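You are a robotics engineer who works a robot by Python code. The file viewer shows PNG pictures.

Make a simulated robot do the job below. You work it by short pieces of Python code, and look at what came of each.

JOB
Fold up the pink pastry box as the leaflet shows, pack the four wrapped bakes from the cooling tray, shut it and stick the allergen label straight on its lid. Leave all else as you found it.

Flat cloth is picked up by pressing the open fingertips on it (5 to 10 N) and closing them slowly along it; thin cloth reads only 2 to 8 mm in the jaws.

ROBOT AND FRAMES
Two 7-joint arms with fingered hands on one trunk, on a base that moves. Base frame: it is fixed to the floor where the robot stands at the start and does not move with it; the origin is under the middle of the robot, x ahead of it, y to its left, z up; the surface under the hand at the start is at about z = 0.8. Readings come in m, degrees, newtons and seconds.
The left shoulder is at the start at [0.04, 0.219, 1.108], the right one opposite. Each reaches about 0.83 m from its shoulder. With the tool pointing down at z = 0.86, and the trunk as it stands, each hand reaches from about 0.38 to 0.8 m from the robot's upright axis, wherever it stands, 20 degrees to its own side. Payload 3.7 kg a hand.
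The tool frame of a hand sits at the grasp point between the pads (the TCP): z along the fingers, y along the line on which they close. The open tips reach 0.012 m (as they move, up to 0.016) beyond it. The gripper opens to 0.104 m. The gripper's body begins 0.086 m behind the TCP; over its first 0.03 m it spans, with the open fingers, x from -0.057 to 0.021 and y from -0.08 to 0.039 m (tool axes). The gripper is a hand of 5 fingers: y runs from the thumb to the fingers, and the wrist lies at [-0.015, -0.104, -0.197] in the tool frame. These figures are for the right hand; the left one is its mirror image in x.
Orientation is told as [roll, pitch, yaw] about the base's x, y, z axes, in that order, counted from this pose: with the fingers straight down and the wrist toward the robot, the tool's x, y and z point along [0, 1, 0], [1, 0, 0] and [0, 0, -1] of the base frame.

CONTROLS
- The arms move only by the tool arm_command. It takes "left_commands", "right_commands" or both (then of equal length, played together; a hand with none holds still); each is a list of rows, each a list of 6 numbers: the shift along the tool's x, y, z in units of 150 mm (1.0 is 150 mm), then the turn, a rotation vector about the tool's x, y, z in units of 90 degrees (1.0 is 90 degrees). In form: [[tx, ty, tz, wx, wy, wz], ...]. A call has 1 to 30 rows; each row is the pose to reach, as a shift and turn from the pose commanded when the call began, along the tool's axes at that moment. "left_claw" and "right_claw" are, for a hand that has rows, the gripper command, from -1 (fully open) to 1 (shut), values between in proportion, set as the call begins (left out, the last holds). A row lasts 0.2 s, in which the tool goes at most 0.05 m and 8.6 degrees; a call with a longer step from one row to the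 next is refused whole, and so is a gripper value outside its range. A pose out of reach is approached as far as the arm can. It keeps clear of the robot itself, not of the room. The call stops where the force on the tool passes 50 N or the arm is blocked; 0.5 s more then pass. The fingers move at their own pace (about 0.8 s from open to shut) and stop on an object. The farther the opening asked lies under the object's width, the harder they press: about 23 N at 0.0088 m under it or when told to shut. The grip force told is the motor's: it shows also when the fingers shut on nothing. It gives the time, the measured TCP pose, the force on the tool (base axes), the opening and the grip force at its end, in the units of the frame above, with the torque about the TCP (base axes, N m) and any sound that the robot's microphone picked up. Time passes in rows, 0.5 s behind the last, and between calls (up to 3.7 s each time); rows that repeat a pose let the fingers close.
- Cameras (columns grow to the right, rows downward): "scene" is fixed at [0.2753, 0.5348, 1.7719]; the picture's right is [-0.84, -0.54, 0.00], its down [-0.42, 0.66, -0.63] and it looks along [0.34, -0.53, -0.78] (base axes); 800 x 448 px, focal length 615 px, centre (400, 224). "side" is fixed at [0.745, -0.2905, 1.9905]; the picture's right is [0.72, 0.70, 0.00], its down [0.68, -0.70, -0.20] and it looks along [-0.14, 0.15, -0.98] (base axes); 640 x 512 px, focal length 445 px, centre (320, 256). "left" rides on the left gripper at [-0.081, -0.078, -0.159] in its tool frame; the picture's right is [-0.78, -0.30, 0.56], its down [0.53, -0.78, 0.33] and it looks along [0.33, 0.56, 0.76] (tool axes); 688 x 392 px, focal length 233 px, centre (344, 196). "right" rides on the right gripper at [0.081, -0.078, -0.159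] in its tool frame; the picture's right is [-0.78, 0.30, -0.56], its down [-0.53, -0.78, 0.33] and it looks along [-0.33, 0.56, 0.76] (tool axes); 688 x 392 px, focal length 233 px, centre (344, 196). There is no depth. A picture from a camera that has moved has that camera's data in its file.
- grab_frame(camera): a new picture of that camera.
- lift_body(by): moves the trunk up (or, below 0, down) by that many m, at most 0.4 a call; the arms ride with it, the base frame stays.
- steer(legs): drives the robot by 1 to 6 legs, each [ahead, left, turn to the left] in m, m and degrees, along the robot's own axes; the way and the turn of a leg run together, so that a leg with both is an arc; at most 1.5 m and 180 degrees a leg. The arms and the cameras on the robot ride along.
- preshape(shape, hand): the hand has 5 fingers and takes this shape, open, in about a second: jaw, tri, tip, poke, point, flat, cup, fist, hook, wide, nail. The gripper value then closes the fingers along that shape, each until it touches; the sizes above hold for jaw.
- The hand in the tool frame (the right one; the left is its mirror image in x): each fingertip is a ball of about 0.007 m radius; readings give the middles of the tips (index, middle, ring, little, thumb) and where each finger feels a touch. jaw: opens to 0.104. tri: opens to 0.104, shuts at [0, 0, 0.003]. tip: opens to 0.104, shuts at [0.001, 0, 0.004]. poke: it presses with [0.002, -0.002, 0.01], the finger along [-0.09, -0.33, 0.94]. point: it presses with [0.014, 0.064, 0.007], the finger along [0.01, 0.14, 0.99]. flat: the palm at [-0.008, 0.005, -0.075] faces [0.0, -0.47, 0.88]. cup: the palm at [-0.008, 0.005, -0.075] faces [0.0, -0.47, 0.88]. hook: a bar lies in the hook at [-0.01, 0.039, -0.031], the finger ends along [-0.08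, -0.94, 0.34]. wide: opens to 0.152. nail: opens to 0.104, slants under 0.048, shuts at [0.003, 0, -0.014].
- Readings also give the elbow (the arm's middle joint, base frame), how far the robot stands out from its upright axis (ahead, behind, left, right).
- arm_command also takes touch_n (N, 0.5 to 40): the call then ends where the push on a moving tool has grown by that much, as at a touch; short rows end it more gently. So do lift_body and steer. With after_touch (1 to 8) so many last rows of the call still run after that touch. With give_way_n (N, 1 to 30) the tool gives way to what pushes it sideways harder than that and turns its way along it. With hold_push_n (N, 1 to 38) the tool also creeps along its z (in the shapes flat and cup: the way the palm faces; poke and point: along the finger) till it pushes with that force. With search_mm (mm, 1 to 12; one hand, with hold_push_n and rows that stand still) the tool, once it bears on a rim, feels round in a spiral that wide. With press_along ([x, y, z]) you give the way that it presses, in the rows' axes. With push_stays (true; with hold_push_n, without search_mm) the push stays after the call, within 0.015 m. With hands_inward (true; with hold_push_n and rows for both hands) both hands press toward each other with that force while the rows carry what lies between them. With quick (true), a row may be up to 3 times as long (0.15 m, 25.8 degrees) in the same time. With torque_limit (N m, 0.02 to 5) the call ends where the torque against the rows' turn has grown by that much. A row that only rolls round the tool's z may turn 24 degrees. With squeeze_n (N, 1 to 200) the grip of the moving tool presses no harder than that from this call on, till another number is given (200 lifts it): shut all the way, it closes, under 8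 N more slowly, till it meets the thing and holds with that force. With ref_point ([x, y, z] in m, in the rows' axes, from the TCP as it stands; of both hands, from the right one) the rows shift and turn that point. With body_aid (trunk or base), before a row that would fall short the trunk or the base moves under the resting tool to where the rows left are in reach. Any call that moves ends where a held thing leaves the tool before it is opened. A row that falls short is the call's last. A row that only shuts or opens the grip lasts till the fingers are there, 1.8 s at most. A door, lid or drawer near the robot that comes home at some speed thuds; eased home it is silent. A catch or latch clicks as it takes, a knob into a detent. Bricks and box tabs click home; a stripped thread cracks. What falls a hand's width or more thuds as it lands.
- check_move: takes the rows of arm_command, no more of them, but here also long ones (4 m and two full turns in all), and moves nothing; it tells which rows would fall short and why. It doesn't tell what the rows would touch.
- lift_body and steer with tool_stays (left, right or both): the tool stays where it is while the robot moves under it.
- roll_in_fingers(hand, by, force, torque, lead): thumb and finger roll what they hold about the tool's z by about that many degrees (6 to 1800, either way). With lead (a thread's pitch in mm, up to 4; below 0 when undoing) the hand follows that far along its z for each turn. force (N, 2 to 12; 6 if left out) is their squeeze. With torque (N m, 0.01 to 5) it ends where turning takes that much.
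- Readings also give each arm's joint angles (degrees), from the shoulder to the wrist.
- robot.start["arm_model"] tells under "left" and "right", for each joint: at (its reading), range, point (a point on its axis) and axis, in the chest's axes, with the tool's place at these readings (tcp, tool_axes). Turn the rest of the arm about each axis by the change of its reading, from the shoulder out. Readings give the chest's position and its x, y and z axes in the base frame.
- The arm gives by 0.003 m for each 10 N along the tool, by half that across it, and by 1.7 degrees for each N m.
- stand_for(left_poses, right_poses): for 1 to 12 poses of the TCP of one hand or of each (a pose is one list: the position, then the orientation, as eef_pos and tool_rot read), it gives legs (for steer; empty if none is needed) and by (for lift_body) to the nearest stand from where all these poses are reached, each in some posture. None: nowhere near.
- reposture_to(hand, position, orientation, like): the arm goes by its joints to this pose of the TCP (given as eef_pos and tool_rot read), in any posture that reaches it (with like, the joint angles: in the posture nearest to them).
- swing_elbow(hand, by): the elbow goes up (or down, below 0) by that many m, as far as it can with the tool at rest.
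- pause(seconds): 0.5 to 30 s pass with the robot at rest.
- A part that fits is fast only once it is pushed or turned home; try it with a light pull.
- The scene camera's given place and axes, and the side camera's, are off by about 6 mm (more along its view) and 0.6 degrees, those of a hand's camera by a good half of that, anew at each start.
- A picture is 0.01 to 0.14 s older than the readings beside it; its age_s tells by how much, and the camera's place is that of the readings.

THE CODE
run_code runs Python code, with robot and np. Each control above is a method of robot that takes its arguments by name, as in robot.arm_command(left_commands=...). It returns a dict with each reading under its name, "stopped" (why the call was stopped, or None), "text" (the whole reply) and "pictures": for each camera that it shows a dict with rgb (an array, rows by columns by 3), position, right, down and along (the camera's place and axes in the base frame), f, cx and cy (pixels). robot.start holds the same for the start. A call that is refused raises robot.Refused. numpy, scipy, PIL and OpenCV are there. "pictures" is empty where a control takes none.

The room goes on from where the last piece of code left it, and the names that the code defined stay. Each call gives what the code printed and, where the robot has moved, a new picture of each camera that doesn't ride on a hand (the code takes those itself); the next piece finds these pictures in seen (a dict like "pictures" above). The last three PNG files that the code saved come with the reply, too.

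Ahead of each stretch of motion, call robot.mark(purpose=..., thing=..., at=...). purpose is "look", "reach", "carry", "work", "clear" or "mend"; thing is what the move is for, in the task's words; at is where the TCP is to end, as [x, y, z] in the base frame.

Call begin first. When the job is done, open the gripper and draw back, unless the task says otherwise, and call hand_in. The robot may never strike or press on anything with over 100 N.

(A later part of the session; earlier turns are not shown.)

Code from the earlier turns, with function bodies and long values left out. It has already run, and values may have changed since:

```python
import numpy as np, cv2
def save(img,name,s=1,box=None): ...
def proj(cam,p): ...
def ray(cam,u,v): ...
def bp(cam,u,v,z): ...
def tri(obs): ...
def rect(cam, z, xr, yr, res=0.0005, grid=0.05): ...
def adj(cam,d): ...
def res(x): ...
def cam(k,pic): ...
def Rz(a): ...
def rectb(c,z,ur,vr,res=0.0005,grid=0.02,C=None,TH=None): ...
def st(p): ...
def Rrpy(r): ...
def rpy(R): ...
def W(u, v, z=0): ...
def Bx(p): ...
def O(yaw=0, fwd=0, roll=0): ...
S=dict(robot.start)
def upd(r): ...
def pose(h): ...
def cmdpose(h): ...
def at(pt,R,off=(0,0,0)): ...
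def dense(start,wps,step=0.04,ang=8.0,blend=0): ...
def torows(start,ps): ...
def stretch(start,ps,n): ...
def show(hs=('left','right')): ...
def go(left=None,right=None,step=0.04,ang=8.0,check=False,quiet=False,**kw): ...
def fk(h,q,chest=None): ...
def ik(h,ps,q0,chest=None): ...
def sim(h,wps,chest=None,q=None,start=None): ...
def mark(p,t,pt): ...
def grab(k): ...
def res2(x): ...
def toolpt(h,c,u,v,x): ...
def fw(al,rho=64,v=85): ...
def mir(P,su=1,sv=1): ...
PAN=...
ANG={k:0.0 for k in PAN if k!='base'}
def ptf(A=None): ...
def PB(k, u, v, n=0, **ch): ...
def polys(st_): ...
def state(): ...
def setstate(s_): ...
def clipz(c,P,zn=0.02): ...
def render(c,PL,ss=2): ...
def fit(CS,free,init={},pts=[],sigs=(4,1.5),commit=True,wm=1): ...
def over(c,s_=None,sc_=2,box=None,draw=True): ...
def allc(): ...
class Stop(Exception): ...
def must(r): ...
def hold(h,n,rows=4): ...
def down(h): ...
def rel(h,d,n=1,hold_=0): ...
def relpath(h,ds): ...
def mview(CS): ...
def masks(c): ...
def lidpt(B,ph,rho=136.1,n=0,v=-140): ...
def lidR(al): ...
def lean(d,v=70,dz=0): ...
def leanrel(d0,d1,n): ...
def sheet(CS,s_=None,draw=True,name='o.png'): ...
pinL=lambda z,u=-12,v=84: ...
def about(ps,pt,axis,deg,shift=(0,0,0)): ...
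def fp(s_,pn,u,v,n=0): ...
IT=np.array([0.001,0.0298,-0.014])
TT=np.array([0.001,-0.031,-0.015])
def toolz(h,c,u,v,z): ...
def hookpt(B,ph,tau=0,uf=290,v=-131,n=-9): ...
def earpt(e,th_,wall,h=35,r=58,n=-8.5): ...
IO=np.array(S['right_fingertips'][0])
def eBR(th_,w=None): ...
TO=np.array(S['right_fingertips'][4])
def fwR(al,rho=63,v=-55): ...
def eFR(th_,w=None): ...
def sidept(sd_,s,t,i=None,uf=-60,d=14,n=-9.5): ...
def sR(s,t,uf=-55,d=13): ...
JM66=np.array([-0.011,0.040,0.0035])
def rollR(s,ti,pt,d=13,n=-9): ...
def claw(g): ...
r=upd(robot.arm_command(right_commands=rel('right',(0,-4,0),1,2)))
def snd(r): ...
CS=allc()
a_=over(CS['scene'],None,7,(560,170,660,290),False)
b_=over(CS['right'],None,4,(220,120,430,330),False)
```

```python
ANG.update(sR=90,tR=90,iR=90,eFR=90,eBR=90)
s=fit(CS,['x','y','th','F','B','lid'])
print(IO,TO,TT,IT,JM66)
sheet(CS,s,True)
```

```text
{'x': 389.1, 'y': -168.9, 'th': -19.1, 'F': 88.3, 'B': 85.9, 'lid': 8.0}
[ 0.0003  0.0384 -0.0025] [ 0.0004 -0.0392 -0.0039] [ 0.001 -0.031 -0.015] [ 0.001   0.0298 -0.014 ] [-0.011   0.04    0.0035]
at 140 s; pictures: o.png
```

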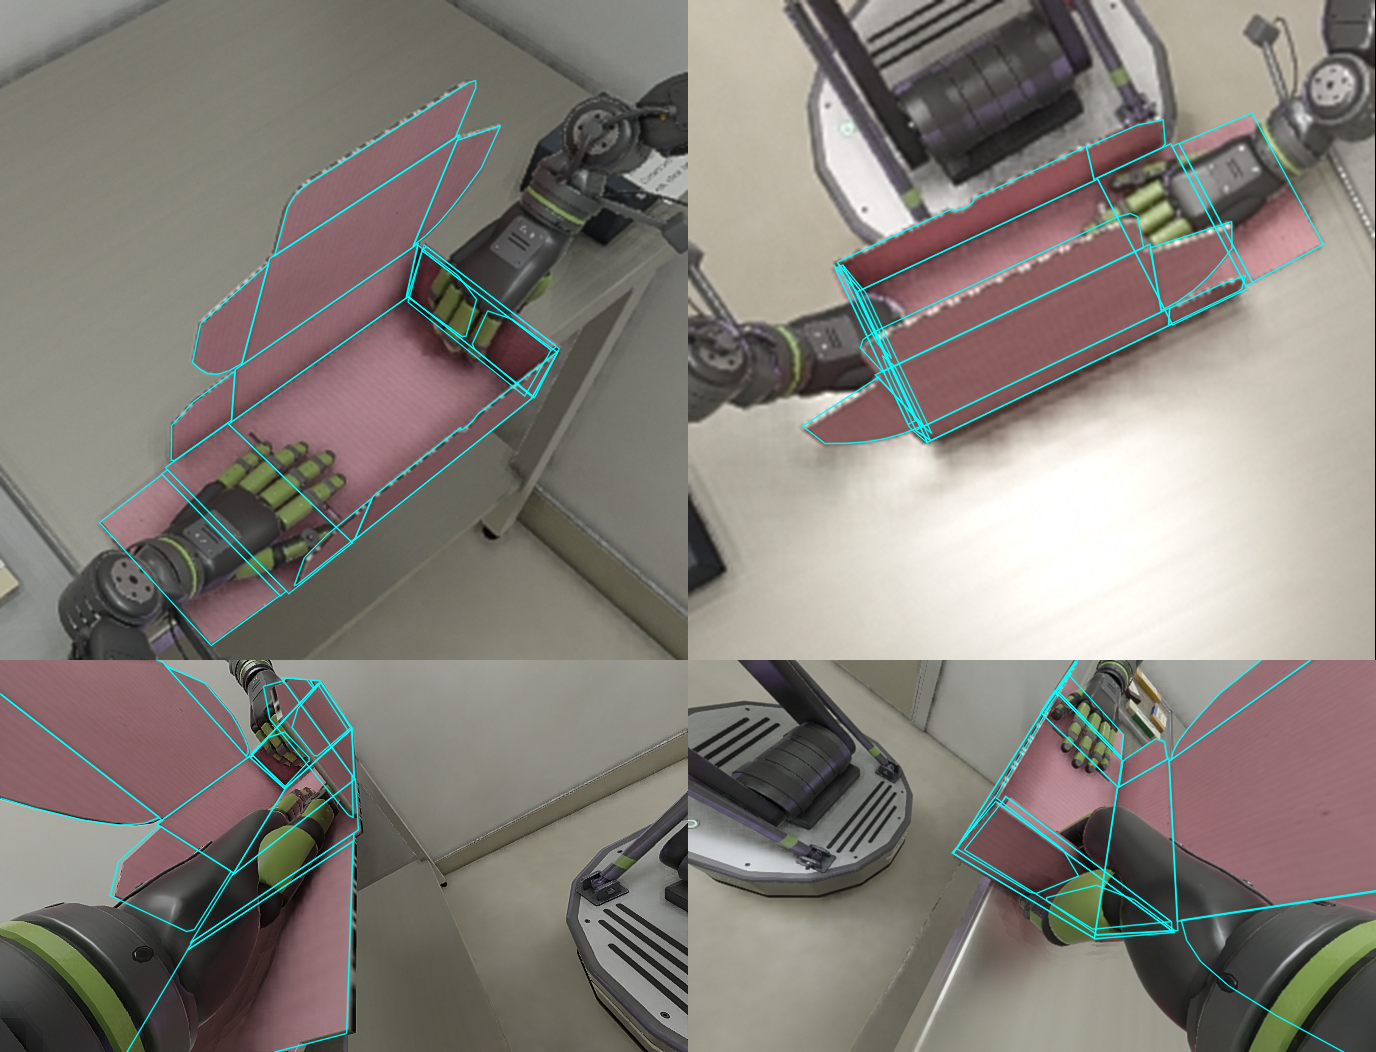

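```python
MX=np.array([-1,1,1.])
def eBL(th_,w=None,roll=13): return at(earpt('eBL',th_,np.interp(th_,[0,30,60,90,130],[91,90,88,85,82]) if w is None else w,h=38),O(-(88-0.86*max(th_,0)),4,-roll),IO*MX)
def eFL(th_,w=None): return at(earpt('eFL',th_,np.interp(th_,[0,60,130],[91,90,89]) if w is None else w,h=49,r=53,n=-9),O(-np.interp(th_,[0,45,90,130],[45,68,90,108]),11),TO*MX)
p,R=cmdpose('left')
up=(p+np.array([0,0,0.06]),R)
viaL=(W(5,250,75),O(-88,12,-3))
A1=at(W(60,228,70),O(-88,6,-10),IO*MX); A2=at(W(106,218,48),O(-88,4,-13),IO*MX)
seq=[up,viaL,A1,A2]+[eBL(t) for t in(-12,0,30,60,90,127,64)]
for w in seq: print(np.round(Bx(w[0])),'wrist',np.round(Bx(w[0]+w[1]@[0.015,-0.104,-0.197])), 'd',round(np.linalg.norm(Bx(w[0]+w[1]@[0.015,-0.104,-0.197])-[-440,326,306])))
q=sim('left',seq)
go(left=seq,check=True,step=0.05)
print(robot.start['arm_model']['left'])
```

```text
[-23. 170.  -5.] wrist [-19. 348. 129.] d 458
[  5. 250.  75.] wrist [ 25. 393. 245.] d 474
[ 59. 266.  63.] wrist [103. 391. 243.] d 551
[104. 256.  43.] wrist [159. 375. 224.] d 607
[ 97. 213.  33.] wrist [152. 332. 214.] d 599
[ 85. 216.  33.] wrist [140. 335. 214.] d 587
[ 39. 208.  33.] wrist [ 37. 339. 214.] d 486
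[  4. 179.  34.] wrist [-56. 296. 215.] d 396
[-13. 135.  38.] wrist [-117.  215.  219.] d 353
[-2. 78. 39.] wrist [-133.   90.  220.] d 397
[  0. 174.  35.] wrist [-66. 287. 216.] d 387
left [ 51.  39. -66.  91. 116. -51. -68.] err 0.0 elbow [0.32 0.41 0.95] t 0.50
left [ 67.  42. -67.  86. 115. -70. -59.] err 0.0 elbow [0.35 0.42 1.02] t 0.51
left [ 74.  29. -71.  60. 115. -83. -65.] err 0.0 elbow [0.38 0.35 1.04] t 0.46
left [ 78.  11. -73.  25. 114. -91. -78.] err 0.0 elbow [0.39 0.24 1.05] t 0.36
left [ 76.  11. -73.  33. 113. -86. -72.] err 0.0 elbow [0.39 0.24 1.04] t 0.36
left [ 75.  15. -73.  42. 113. -84. -68.] err 0.0 elbow [0.39 0.27 1.04] t 0.39
left [ 69.  35. -75.  83. 102. -58. -27.] err 0.0 elbow [0.37 0.38 1.02] t 0.48
left [ 64.  41. -74. 108.  65. -52.  27.] err 0.0 elbow [0.35 0.41 1.  ] t 0.50
left [ 57.  30. -72. 118.  33. -74.  69.] err 0.0 elbow [0.35 0.36 0.96] t 0.46
left [  56.    7.  -75.  108.   16. -104.   97.] err 0.0 elbow [0.35 0.24 0.94] t 0.34
left [ 60.  39. -70. 110.  59. -56.  33.] err 0.0 elbow [0.34 0.41 0.99] t 0.50
34 rows: every row is in reach
left fingertips at the last pose, as now bent (base frame): [[0.497, -0.089, 0.853], [0.521, -0.084, 0.844], [0.533, -0.062, 0.846], [0.538, -0.031, 0.853], [0.454, -0.072, 0.879]]
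{'at': [83.34, 6.56, -61.1, 73.74, 42.34, -94.38, 53.69], 'range': [[-66.0, 170.0], [-23.0, 147.0], [-147.0, 147.0], [2.0, 144.0], [-164.0, 164.0], [-115.0, 115.0], [-172.0, 172.0]], 'point': [[0.0382, 0.1528, 0.0004], [0.0382, 0.2213, 0.0002], [0.1321, 0.2322, -0.0106], [0.3543, 0.2401, -0.0265], [0.4122, 0.172, 0.008], [0.4968, 0.0123, 0.0916], [0.53, 0.0122, 0.0477]], 'axis': [[0.0, -1.0, 0.002], [0.1143, 0.002, 0.9934], [-0.9869, -0.114, 0.1138], [-0.0453, -0.4818, -0.8751], [-0.4248, 0.8022, -0.4197], [-0.6425, -0.5937, -0.4845], [-0.6035, 0.0024, 0.7974]], 'slides': [False, False, False, False, False, False, False], 'tcp': [0.6017, -0.0033, -0.1054], 'tool_axes': [[0.0, 1.0, -0.003], [1.0, 0.0, 0.0021], [0.0021, -0.003, -1.0]]}
at 140 s; pictures: scene, side
```

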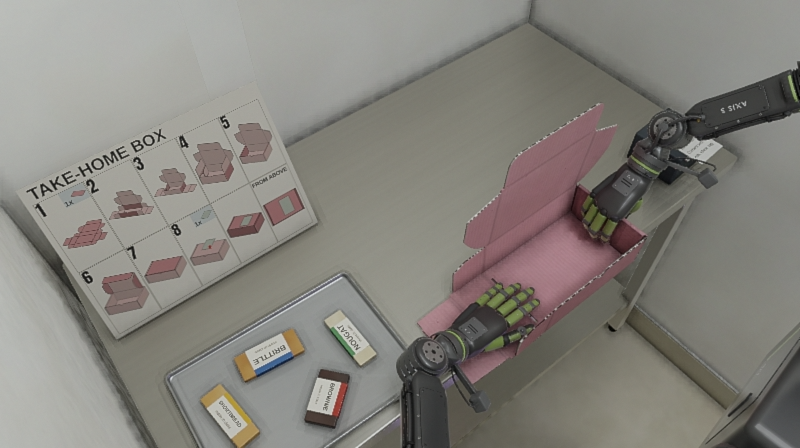

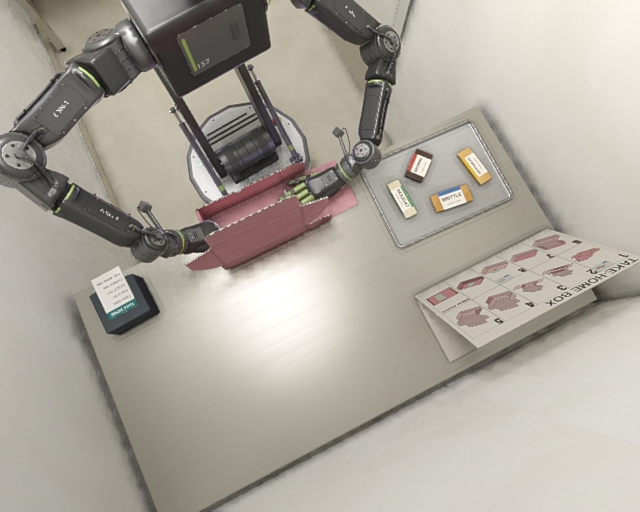

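```python
mark('work','pink pastry box: hold the floor down',W(-10,-117,11))
r=must(go(right=[(W(-10,-119,16),O(90,-2))],right_claw=claw(72)))
print(snd(r))
r=must(hold('right',24,3)); print(snd(r))
CS=allc(); 
a_=over(CS['scene'],None,7,(560,170,660,290),False); b_=over(CS['right'],None,4,(220,120,430,330),False)
save(np.hstack([a_,b_]),'a.png'); show(['left'])
```

```text
right box [  -8.2 -119.8   16.5] rot [-0.3, 2.1, 70.6] F(box) [ 0.3 -0.2 -0.1] gap 0.0467 grip 0.0 jaw elbow t,z -0.368 1.2035 q [-57.4, 128.3, 24.6, 101.5, -25.7, 36.7, 92.0]
   index [-13.7 -87.   11.8] middle [  3.6 -88.1  11.8] thumb [  -9.4 -146.9   16.5]
   t 141.2 stopped None ['left_touch: [[-0.0118, 0.0938, -0.0211], [0.0111, 0.104, -0.0165], [0.033, 0.0958, -0.0199], -, [-0.0412, 0.0529, -0.0415]]', 'heard: click, click, click, click']
['heard: click, click, click, click']
right box [  -8.8 -117.9   13.2] rot [-0.4, 0.6, 70.7] F(box) [-1.7 -4.3 20.3] gap 0.0694 grip 0.1 jaw elbow t,z -0.372 1.1981 q [-59.5, 127.3, 26.2, 100.6, -24.7, 36.7, 90.0]
   index [-14.8 -76.8   9.2] middle [  2.6 -77.5   9.8] thumb [  -8.8 -161.6   10.9]
   t 142.4 stopped None ['left_touch: [[-0.0107, 0.0937, -0.0196], [0.011, 0.1039, -0.016], [0.0333, 0.0953, -0.0204], -, -]', 'right_touch: [[0.0097, 0.0433, 0.011], [-0.0085, 0.0413, 0.0108], -, -, -]']
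[]
left box [-23.1 169.9 -57.4] rot [0.3, -25.2, -105.5] F(box) [ 1.5 -1.4 25.4] gap 0.0959 grip 0.0 flat elbow t,z 0.48 0.931 q [45.7, 36.5, -66.2, 84.9, 116.5, -50.0, -76.7]
   index [-28.9  92.7   5.1] middle [-6.6 82.9  5.1] thumb [-61.8 136.8   8.4]
   t 142.4 stopped None ['left_touch: [[-0.0107, 0.0937, -0.0196], [0.011, 0.1039, -0.016], [0.0333, 0.0953, -0.0204], -, -]', 'right_touch: [[0.0097, 0.0433, 0.011], [-0.0085, 0.0413, 0.0108], -, -, -]']
at 142 s; pictures: scene, side, a.png
```

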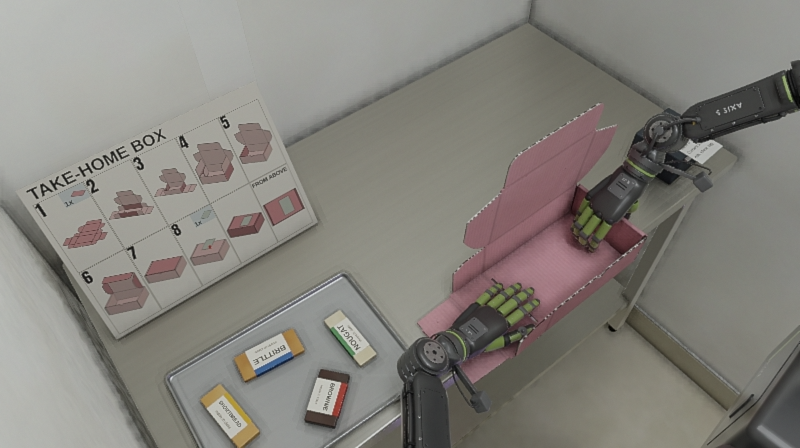

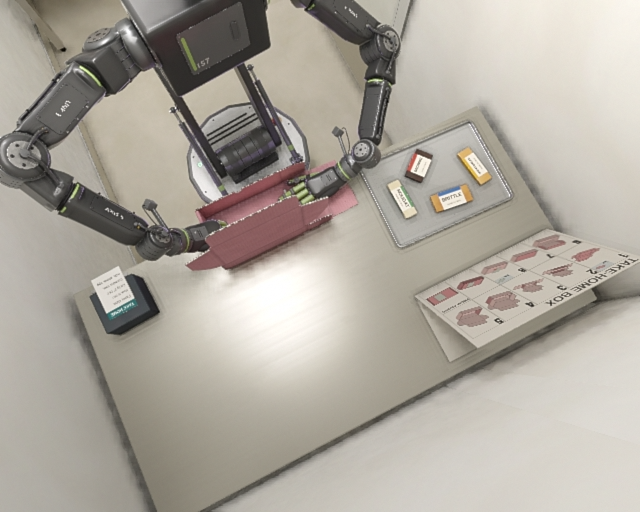

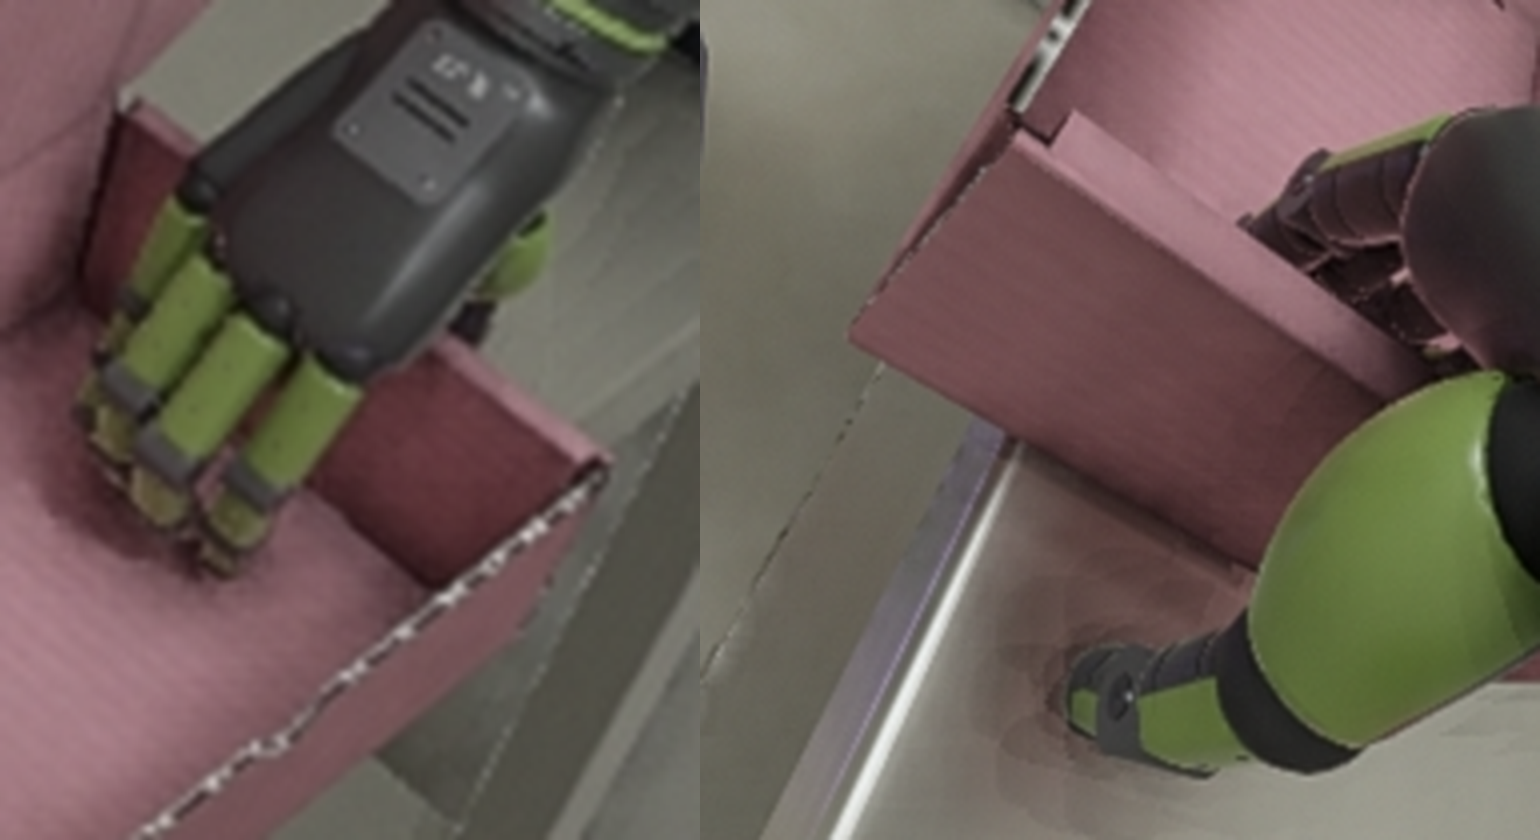

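```python
def eBL(th_,w=None,roll=13): return at(earpt('eBL',th_,np.interp(th_,[0,30,60,90,130],[91,90,88,85,82]) if w is None else w,h=38),O(-min(82,88-0.86*max(th_,0)),4,-roll),IO*MX)
p,R=cmdpose('left')
up=(p+np.array([0,0,0.065]),R)
viaL=(W(15,255,85),O(-86,12,-4))
A1=at(W(62,228,68),O(-84,6,-10),IO*MX); A2=at(W(104,216,46),O(-82,4,-13),IO*MX)
mark('reach','pink pastry box: left back ear',eBL(-14)[0])
r=must(go(left=[up,viaL],step=0.048))
r=must(upd(robot.preshape(shape='nail',hand='left')))
r=must(go(left=[A1,A2],left_claw=-0.2,step=0.04)); show(['right'])
CS=allc(); s=fit(CS,['x','y','th','F','B','lid']); sheet(CS,s,True)
```

```text
left box [ 16.8 247.7  78.3] rot [-5.1, -7.1, -105.4] F(box) [-0.7  0.7 -0.3] gap 0.0 grip 0.1 flat elbow t,z 0.502 1.0309 q [71.0, 39.2, -68.9, 83.7, 112.4, -73.1, -53.4]
   index [ 13.6 155.4 115.8] middle [ 36.2 145.7 109.3] thumb [-16.1 196.4 134.9]
   t 144.6 stopped None ['right_touch: [[0.01, 0.0485, 0.0107], [-0.0081, 0.0399, 0.0124], -, -, -]']
left box [100.  255.1  39.5] rot [-12.9, -4.2, -101.0] F(box) [-0.7 -0.1 -0.4] gap 0.0625 grip 0.1 nail elbow t,z 0.403 1.0381 q [75.2, 18.8, -71.1, 40.6, 113.3, -84.1, -67.1]
   index [105.6 218.6  44.9] middle [117.2 265.   82.5] thumb [ 95.4 293.6  40.6]
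   t 147.6 stopped None ['right_touch: [-, [-0.0083, 0.0443, 0.0113], -, -, -]']
right box [  -7.  -118.3   12.5] rot [-0.6, 0.1, 70.8] F(box) [-3.1 -6.5 24.1] gap 0.073 grip 0.0 jaw elbow t,z -0.377 1.195 q [-59.3, 126.7, 26.3, 100.9, -24.7, 36.7, 89.5]
   index [-12.3 -74.4   8.8] middle [  4.2 -73.7   8.6] thumb [  -6.9 -162.     9.8]
   t 147.6 stopped None ['right_touch: [-, [-0.0083, 0.0443, 0.0113], -, -, -]']
{'x': 389.9, 'y': -167.8, 'th': -19.1, 'F': 87.8, 'B': 86.7, 'lid': 6.9}
at 148 s; pictures: scene, side, o.png
```

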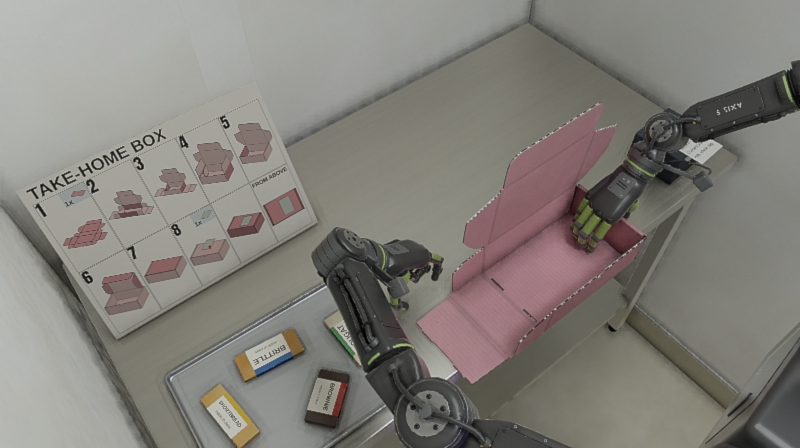

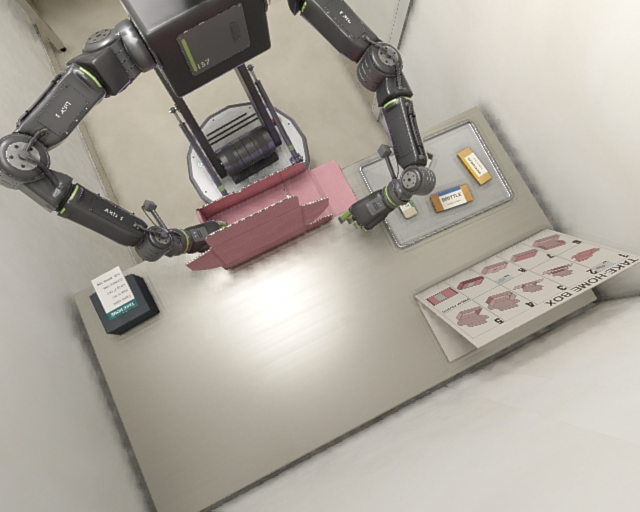

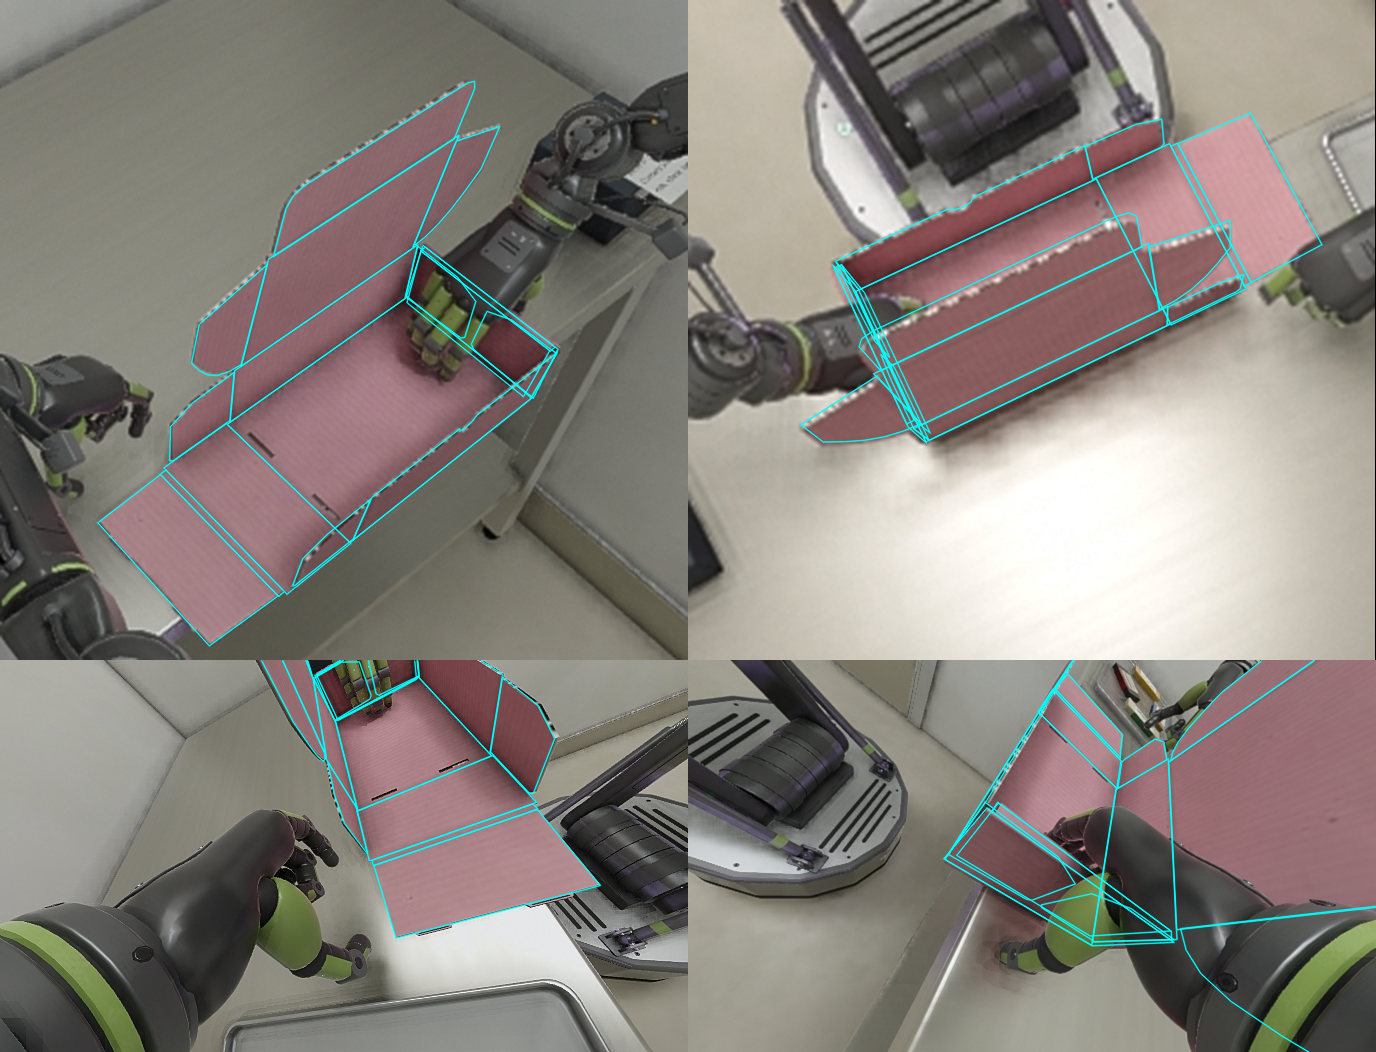

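```python
mark('work','pink pastry box: left back ear',eBL(127)[0])
seq=[eBL(t) for t in(-13,-3,7,17,27,37,47,57,67,77,87,97,107,117,127)]
r=must(go(left=seq,step=0.03,ang=8.5)); show(['right'])
CS=allc(); s=fit(CS,['x','y','th','F','B','lid','eBL'],dict(eBL=122),commit=False); sheet(CS,s,True)
```

```text
left box [-3.4 77.4 41.2] rot [-13.2, -3.9, 2.5] F(box) [-0.3 -0.2  0.4] gap 0.0632 grip 0.0 nail elbow t,z 0.353 0.9702 q [63.7, 9.4, -80.9, 109.2, 22.7, -102.3, 105.2]
   index [31.2 92.7 46.6] middle [-16.9  92.1  84.1] thumb [-39.8  64.   42.5]
   t 153.7 stopped None ['left_touch: [[-0.0066, 0.051, -0.0137], -, -, -, -]', 'right_touch: [-, [-0.0078, 0.0438, 0.0123], -, -, -]']
right box [  -7.5 -119.4   13. ] rot [-0.8, 0.0, 70.7] F(box) [-3.6 -4.5 23.1] gap 0.0726 grip 0.0 jaw elbow t,z -0.377 1.195 q [-58.8, 126.7, 26.1, 101.1, -24.7, 36.8, 89.8]
   index [-13.1 -76.9   8.4] middle [  3.6 -76.9   9. ] thumb [  -7.4 -163.1   10.2]
   t 153.7 stopped None ['left_touch: [[-0.0066, 0.051, -0.0137], -, -, -, -]', 'right_touch: [-, [-0.0078, 0.0438, 0.0123], -, -, -]']
{'x': 390.3, 'y': -169.5, 'th': -19.1, 'F': 88.2, 'B': 88.2, 'lid': 4.9, 'eBL': 129.6}
at 154 s; pictures: scene, side, o.png
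```

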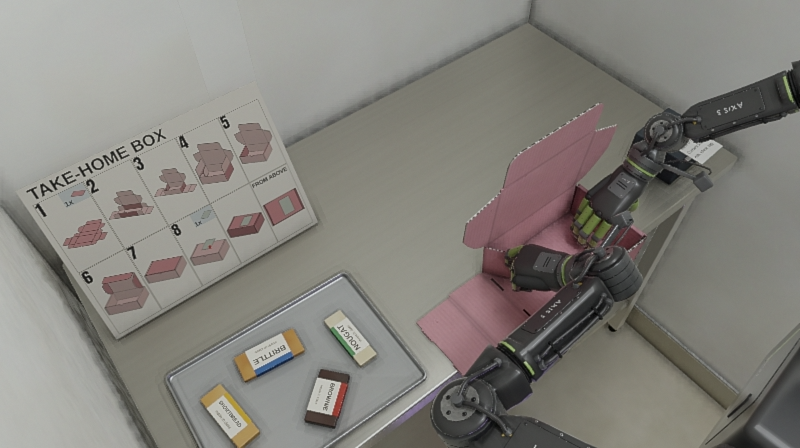

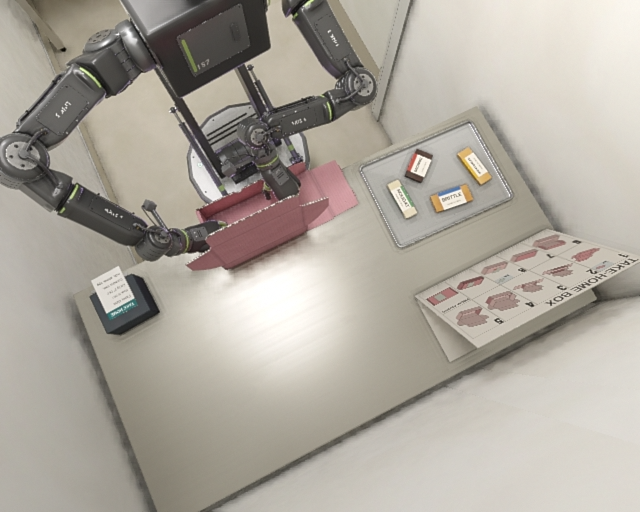

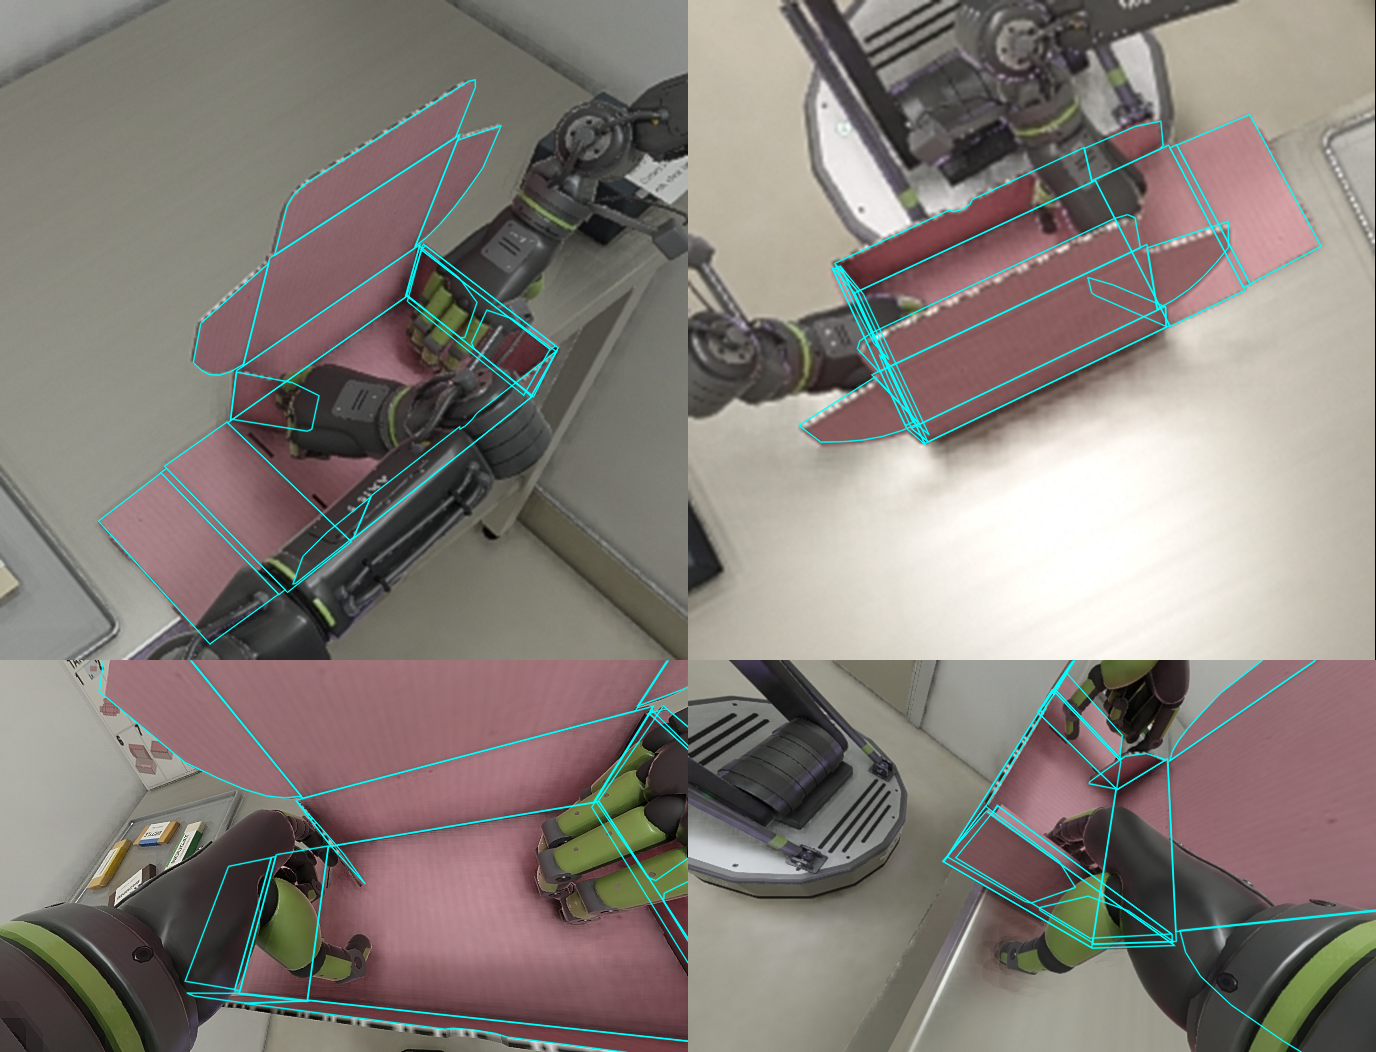

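```python
mark('clear','pink pastry box: left back ear',eBL(64)[0])
seq=[eBL(t) for t in(117,107,97,87,76,64)]+[at(W(-52,216,47),O(-40,9,-6),TO*MX),at(W(-90,216,49),O(-45,11),TO*MX),at(W(-104,195,49),O(-45,11),TO*MX)]
seq2=[eFL(t) for t in(-16,-5,6,17,28,39,50,61,72,83,94,105,116,128)]
sim('left',seq[5:]+seq2[::3]+seq2[-1:])
r=must(go(left=seq,step=0.04,ang=8.5))
CS=allc(); s=fit(CS,['x','y','th','F','B','lid','eBL'],dict(eBL=85)); sheet(CS,s,True)
go(left=seq2,check=True)
```

```text
left [ 69.  41. -81. 110.  62. -49.  37.] err 0.0 elbow [0.35 0.41 1.02] t 0.51
left [ 69.  47. -81. 119.  57. -47.  32.] err 0.0 elbow [0.34 0.44 1.03] t 0.53
left [ 66.  51. -81. 129.  47. -50.  35.] err 0.0 elbow [0.33 0.46 1.02] t 0.54
left [ 65.  47. -81. 132.  43. -54.  40.] err 0.0 elbow [0.34 0.44 1.01] t 0.53
left [ 65.  41. -81. 130.  40. -58.  43.] err 0.0 elbow [0.35 0.41 1.01] t 0.51
left [ 69.  42. -82. 122.  54. -48.  26.] err 0.0 elbow [0.35 0.41 1.02] t 0.51
left [ 71.  37. -82. 109.  81. -44.  -8.] err 0.0 elbow [0.37 0.39 1.02] t 0.49
left [ 70.  29. -78.  97.  98. -52. -35.] err 0.0 elbow [0.38 0.35 1.01] t 0.45
left [ 70.  20. -76.  88. 106. -62. -51.] err 0.0 elbow [0.38 0.3  1.01] t 0.41
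left [ 70.  18. -76.  86. 108. -65. -55.] err 0.0 elbow [0.38 0.29 1.01] t 0.40
left box [-76.5 167.4  52.3] rot [-0.1, -11.1, -64.1] F(box) [ 0.2 -0.2 -0.1] gap 0.0624 grip 0.2 nail elbow t,z 0.529 1.024 q [68.2, 47.9, -84.2, 131.9, 42.7, -52.4, 41.8]
   index [-50.7 140.8  63.4] middle [-79.8 182.6  97. ] thumb [-103.8  194.8   48.8]
   t 157.6 stopped None ['right_touch: [-, [-0.0083, 0.0438, 0.0118], -, -, -]']
{'x': 389.8, 'y': -169.6, 'th': -19.2, 'F': 87.9, 'B': 86.4, 'lid': 7.3, 'eBL': 84.2}
14 rows: every row is in reach
left fingertips at the last pose, as now bent (base frame): [[0.347, -0.129, 0.866], [0.384, -0.095, 0.901], [0.4, -0.101, 0.909], [0.41, -0.106, 0.915], [0.392, -0.068, 0.852]]
at 158 s; pictures: scene, side, o.png
```

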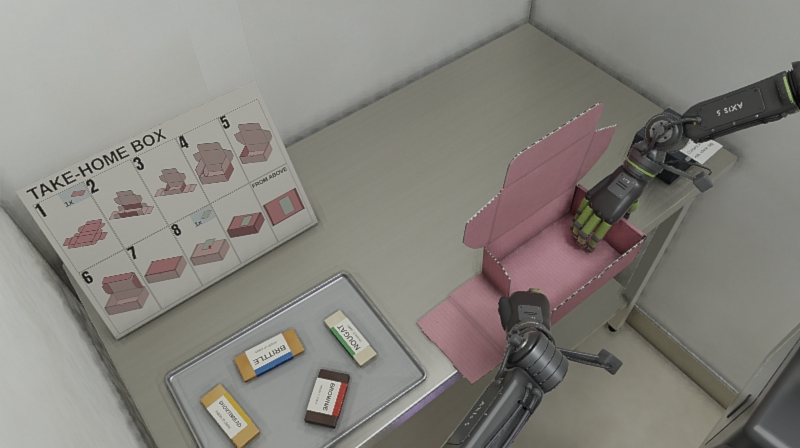

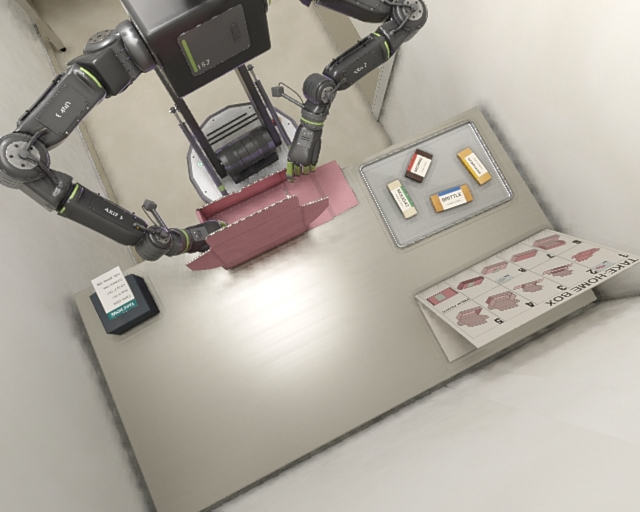

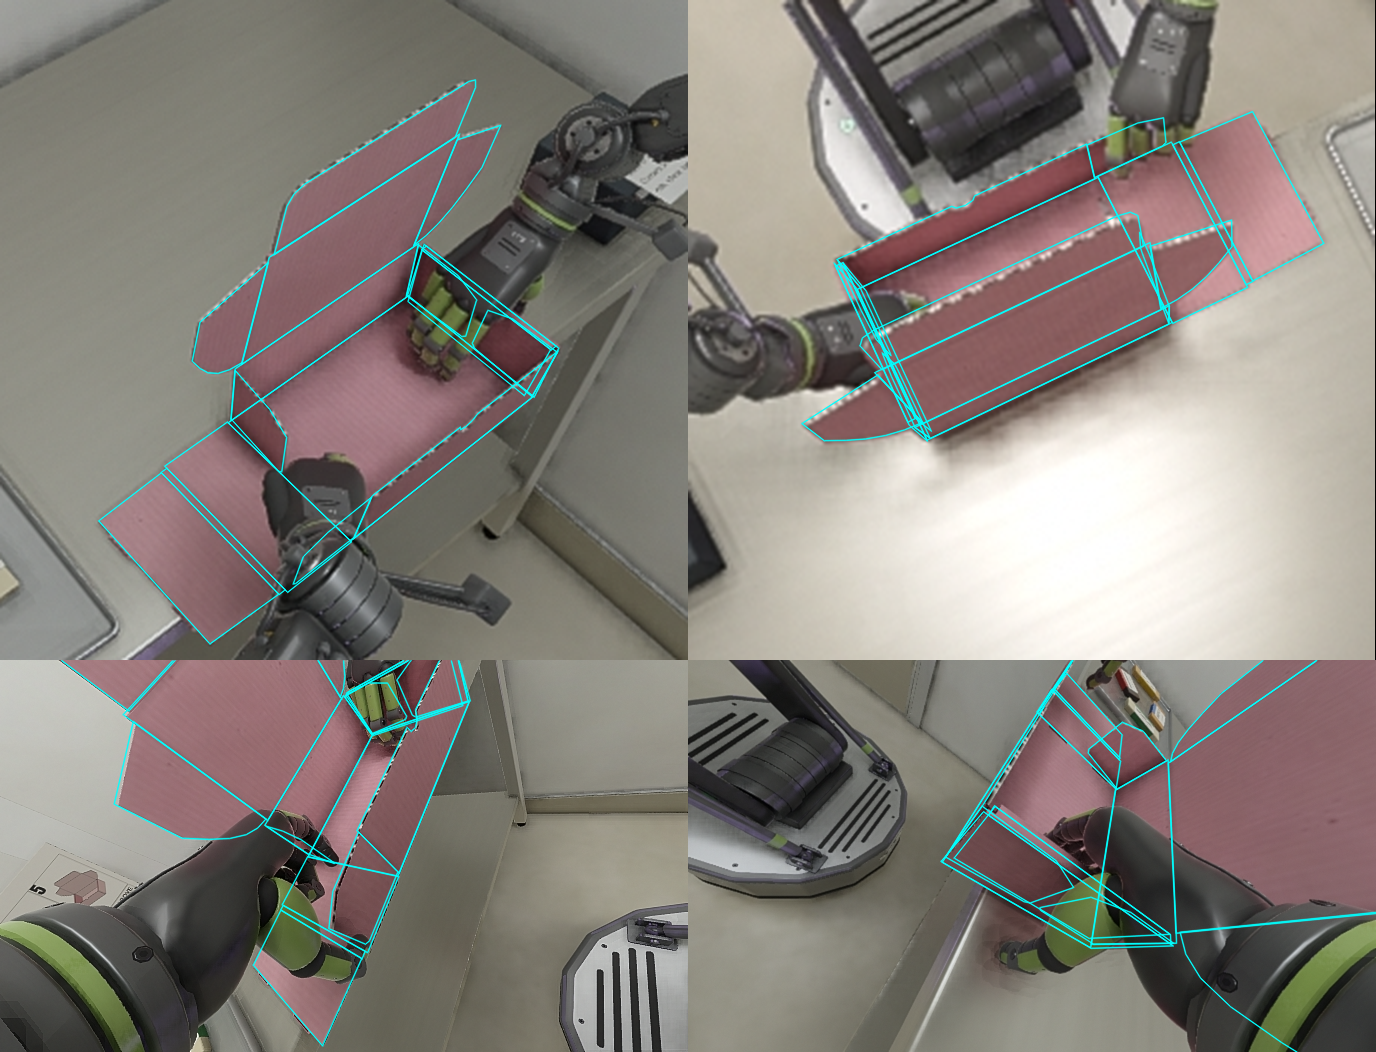

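```python
mark('work','pink pastry box: left front ear',eFL(128)[0])
seq2=[eFL(t) for t in(-16,-5,6,17,28,39,50,61,72,83,94,105,116,128,117,106,95,84,73,62)]
r=must(go(left=seq2,step=0.03,ang=8.5))
CS=allc(); s=fit(CS,['x','y','th','F','B','lid','eBL','eFL'],dict(eFL=85)); sheet(CS,s,True); show(['right'])
def sL(s,t,uf=-55,d=13):
    al=s+2*t
    return at(sidept('L',s,t,uf=uf,d=d),O(-np.interp(al,[0,30,90,190],[45,50,70,76]),np.interp(al,[0,60,118,150,195],[26,24,16,6,-12])),TT*MX)
p,R=cmdpose('left')
RS=O(-45,26)
app=[(p+[0,0,0.04],R),at(W(-85,262,75),O(-55,22),TT*MX),at(W(-98,296,20),RS,TT*MX),at(W(-94,296,-15),RS,TT*MX),at(W(-61,270,-15),RS,TT*MX)]
arc=[(0,0),(3,3),(8,6),(15,9),(24,11),(35,12),(46,13),(57,13.5),(68,14),(78,14.5),(88,15),(90,21),(90,28),(90,35),(90,42),(90,48),(90,54)]
seq3=[sL(s_,t_,uf=np.interp(s_+2*t_,[0,30,118,198],[-59,-57,-50,-46])) for s_,t_ in arc]
sim('left',app+seq3[::3]+seq3[-1:]); go(left=app+seq3,check=True)
for u,v in((-61,270),(-73.5,284)): print('table s of',u,v,st(W(u,v,0)))
```

```text
left box [-24.8 115.5  52. ] rot [0.0, -10.8, -96.0] F(box) [ 0.7 -0.7 -0.6] gap 0.062 grip 0.0 nail elbow t,z 0.483 1.0513 q [78.4, 34.7, -89.6, 104.3, 94.1, -40.2, -20.3]
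   index [-16.9  79.3  62.9] middle [-19.7 129.9  96.8] thumb [-33.7 153.2  48.7]
   t 162.1 stopped None ['right_touch: [[0.0095, 0.0468, 0.0116], [-0.0073, 0.0443, 0.0121], -, -, -]']
{'x': 390.7, 'y': -170.0, 'th': -19.4, 'F': 88.3, 'B': 86.3, 'lid': 7.5, 'eBL': 86.4, 'eFL': 79.8}
right box [  -8.1 -116.8   13. ] rot [-0.6, -0.1, 70.6] F(box) [-1.  -4.8 25.4] gap 0.0742 grip 0.1 jaw elbow t,z -0.375 1.1938 q [-58.6, 126.6, 26.1, 101.0, -24.5, 36.9, 89.9]
   index [-13.5 -73.6   8.4] middle [  2.8 -74.3   9. ] thumb [  -7.8 -160.5   10.1]
   t 162.1 stopped None ['right_touch: [[0.0095, 0.0468, 0.0116], [-0.0073, 0.0443, 0.0121], -, -, -]']
left [ 82.  34. -88. 105.  97. -43. -18.] err 0.0 elbow [0.38 0.37 1.07] t 0.48
left [ 70.  65. -87. 126.  73. -24.   1.] err 0.0 elbow [0.28 0.52 1.06] t 0.58
left [ 44.  71. -72. 127.  44. -16.  20.] err 0.0 elbow [0.23 0.54 1.02] t 0.59
left [ 39.  68. -72. 122.  40. -13.  19.] err 0.0 elbow [0.23 0.53 1.  ] t 0.58
left [ 43.  60. -72. 118.  41. -17.  19.] err 0.0 elbow [0.26 0.51 0.98] t 0.57
left [ 44.  60. -73. 118.  43. -17.  19.] err 0.0 elbow [0.26 0.51 0.99] t 0.57
left [ 57.  62. -76. 121.  67. -23.   3.] err 0.0 elbow [0.28 0.51 1.02] t 0.57
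left [ 69.  52. -74. 119.  87. -37. -10.] err 0.0 elbow [0.33 0.46 1.04] t 0.55
left [ 77.  36. -76. 113.  85. -45.  -3.] err 0.0 elbow [0.37 0.38 1.05] t 0.49
left [ 81.  21. -81. 104.  82. -53.   3.] err 0.0 elbow [0.39 0.3  1.07] t 0.42
left [ 83.   9. -88.  92.  83. -63.   0.] err 0.0 elbow [0.39 0.23 1.07] t 0.36
left [ 83.   7. -89.  89.  83. -65.  -0.] err 0.0 elbow [0.39 0.22 1.07] t 0.34
27 rows: every row is in reach
left fingertips at the last pose, as now bent (base frame): [[0.361, -0.168, 0.849], [0.373, -0.137, 0.9], [0.389, -0.137, 0.909], [0.4, -0.139, 0.915], [0.368, -0.093, 0.865]]
table s of -61 270 [0.36119366 0.24388497]
table s of -73.5 284 [0.34853228 0.25773919]
at 162 s; pictures: scene, side, o.png
```

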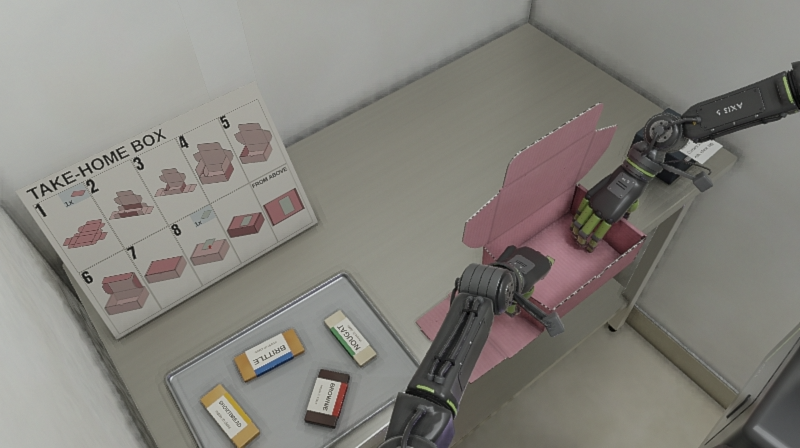

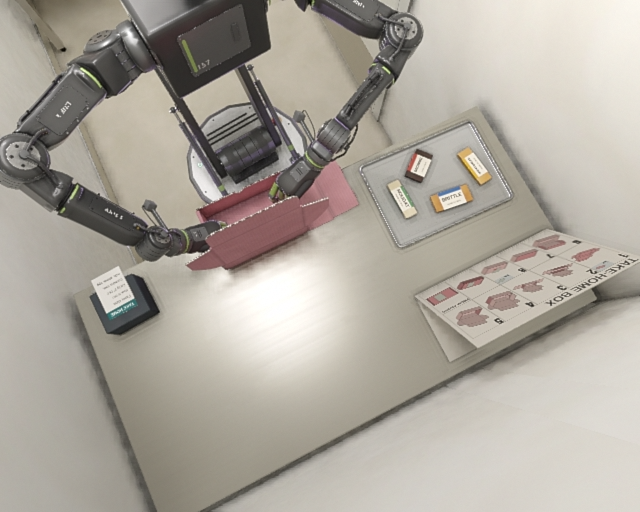

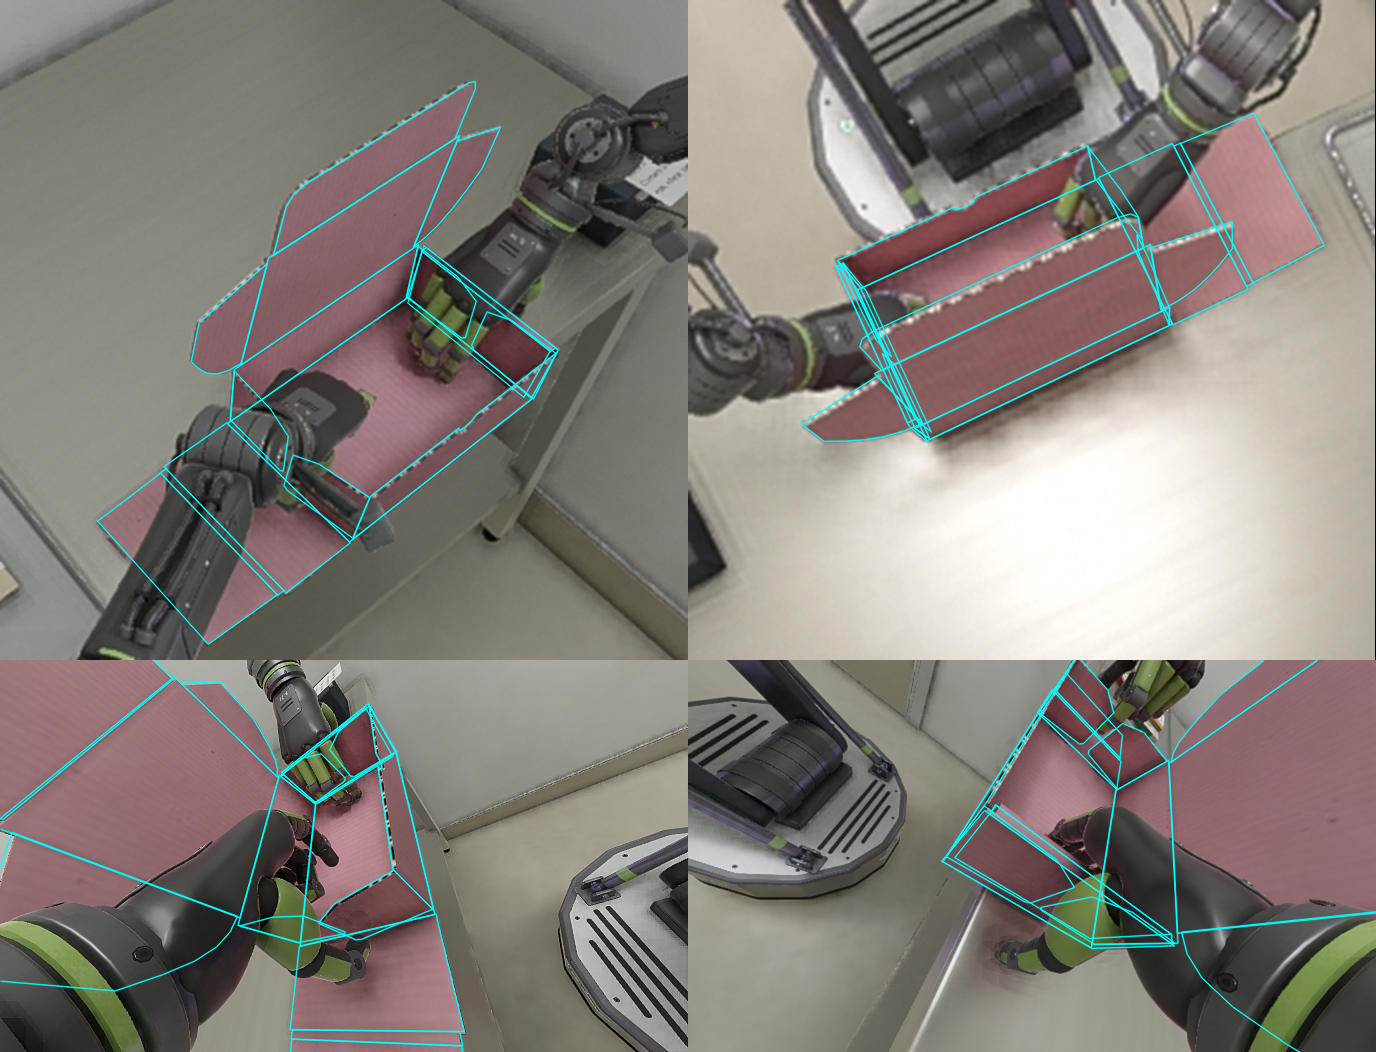

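```python
print(PAN['eFL'])
app=[(p+[0,0.003,0.04],R),at(W(-80,250,78),O(-58,21),TT*MX),at(W(-98,290,22),RS,TT*MX),at(W(-94,292,-15),RS,TT*MX),at(W(-61,270,-15),RS,TT*MX)]
mark('reach','pink pastry box: left side flap',app[-1][0])
r=must(go(left=app,left_claw=0.12,step=0.04))
CS=allc(); s=fit(CS,['x','y','th','F','B','lid','eBL','eFL','sL']); sheet(CS,s,True)
```

```text
('F', ((0, 120), (1, 0)), [(-82, 120), (-82, 191), (-86, 195), (-139, 195), (-152, 170), (-155, 120)])
left box [-37.2 246.5 -14.8] rot [-0.1, -25.8, -64.2] F(box) [-1.7  0.7  0. ] gap 0.0461 grip 0.0 nail elbow t,z 0.568 1.0013 q [49.3, 61.3, -80.6, 118.2, 32.6, -15.2, 30.3]
   index [-22.9 230.9  10.5] middle [-48.3 269.3  25.1] thumb [-62.2 269.3 -14.8]
   t 164.4 stopped None ['left_touch: [-, -, -, -, [0.0044, -0.0414, -0.0338]]', 'right_touch: [-, [-0.0082, 0.0431, 0.0123], -, -, -]']
{'x': 391.6, 'y': -170.1, 'th': -19.9, 'F': 88.2, 'B': 86.2, 'lid': 7.5, 'eBL': 87.2, 'eFL': 82.0, 'sL': -0.3}
at 164 s; pictures: scene, side, o.png
```

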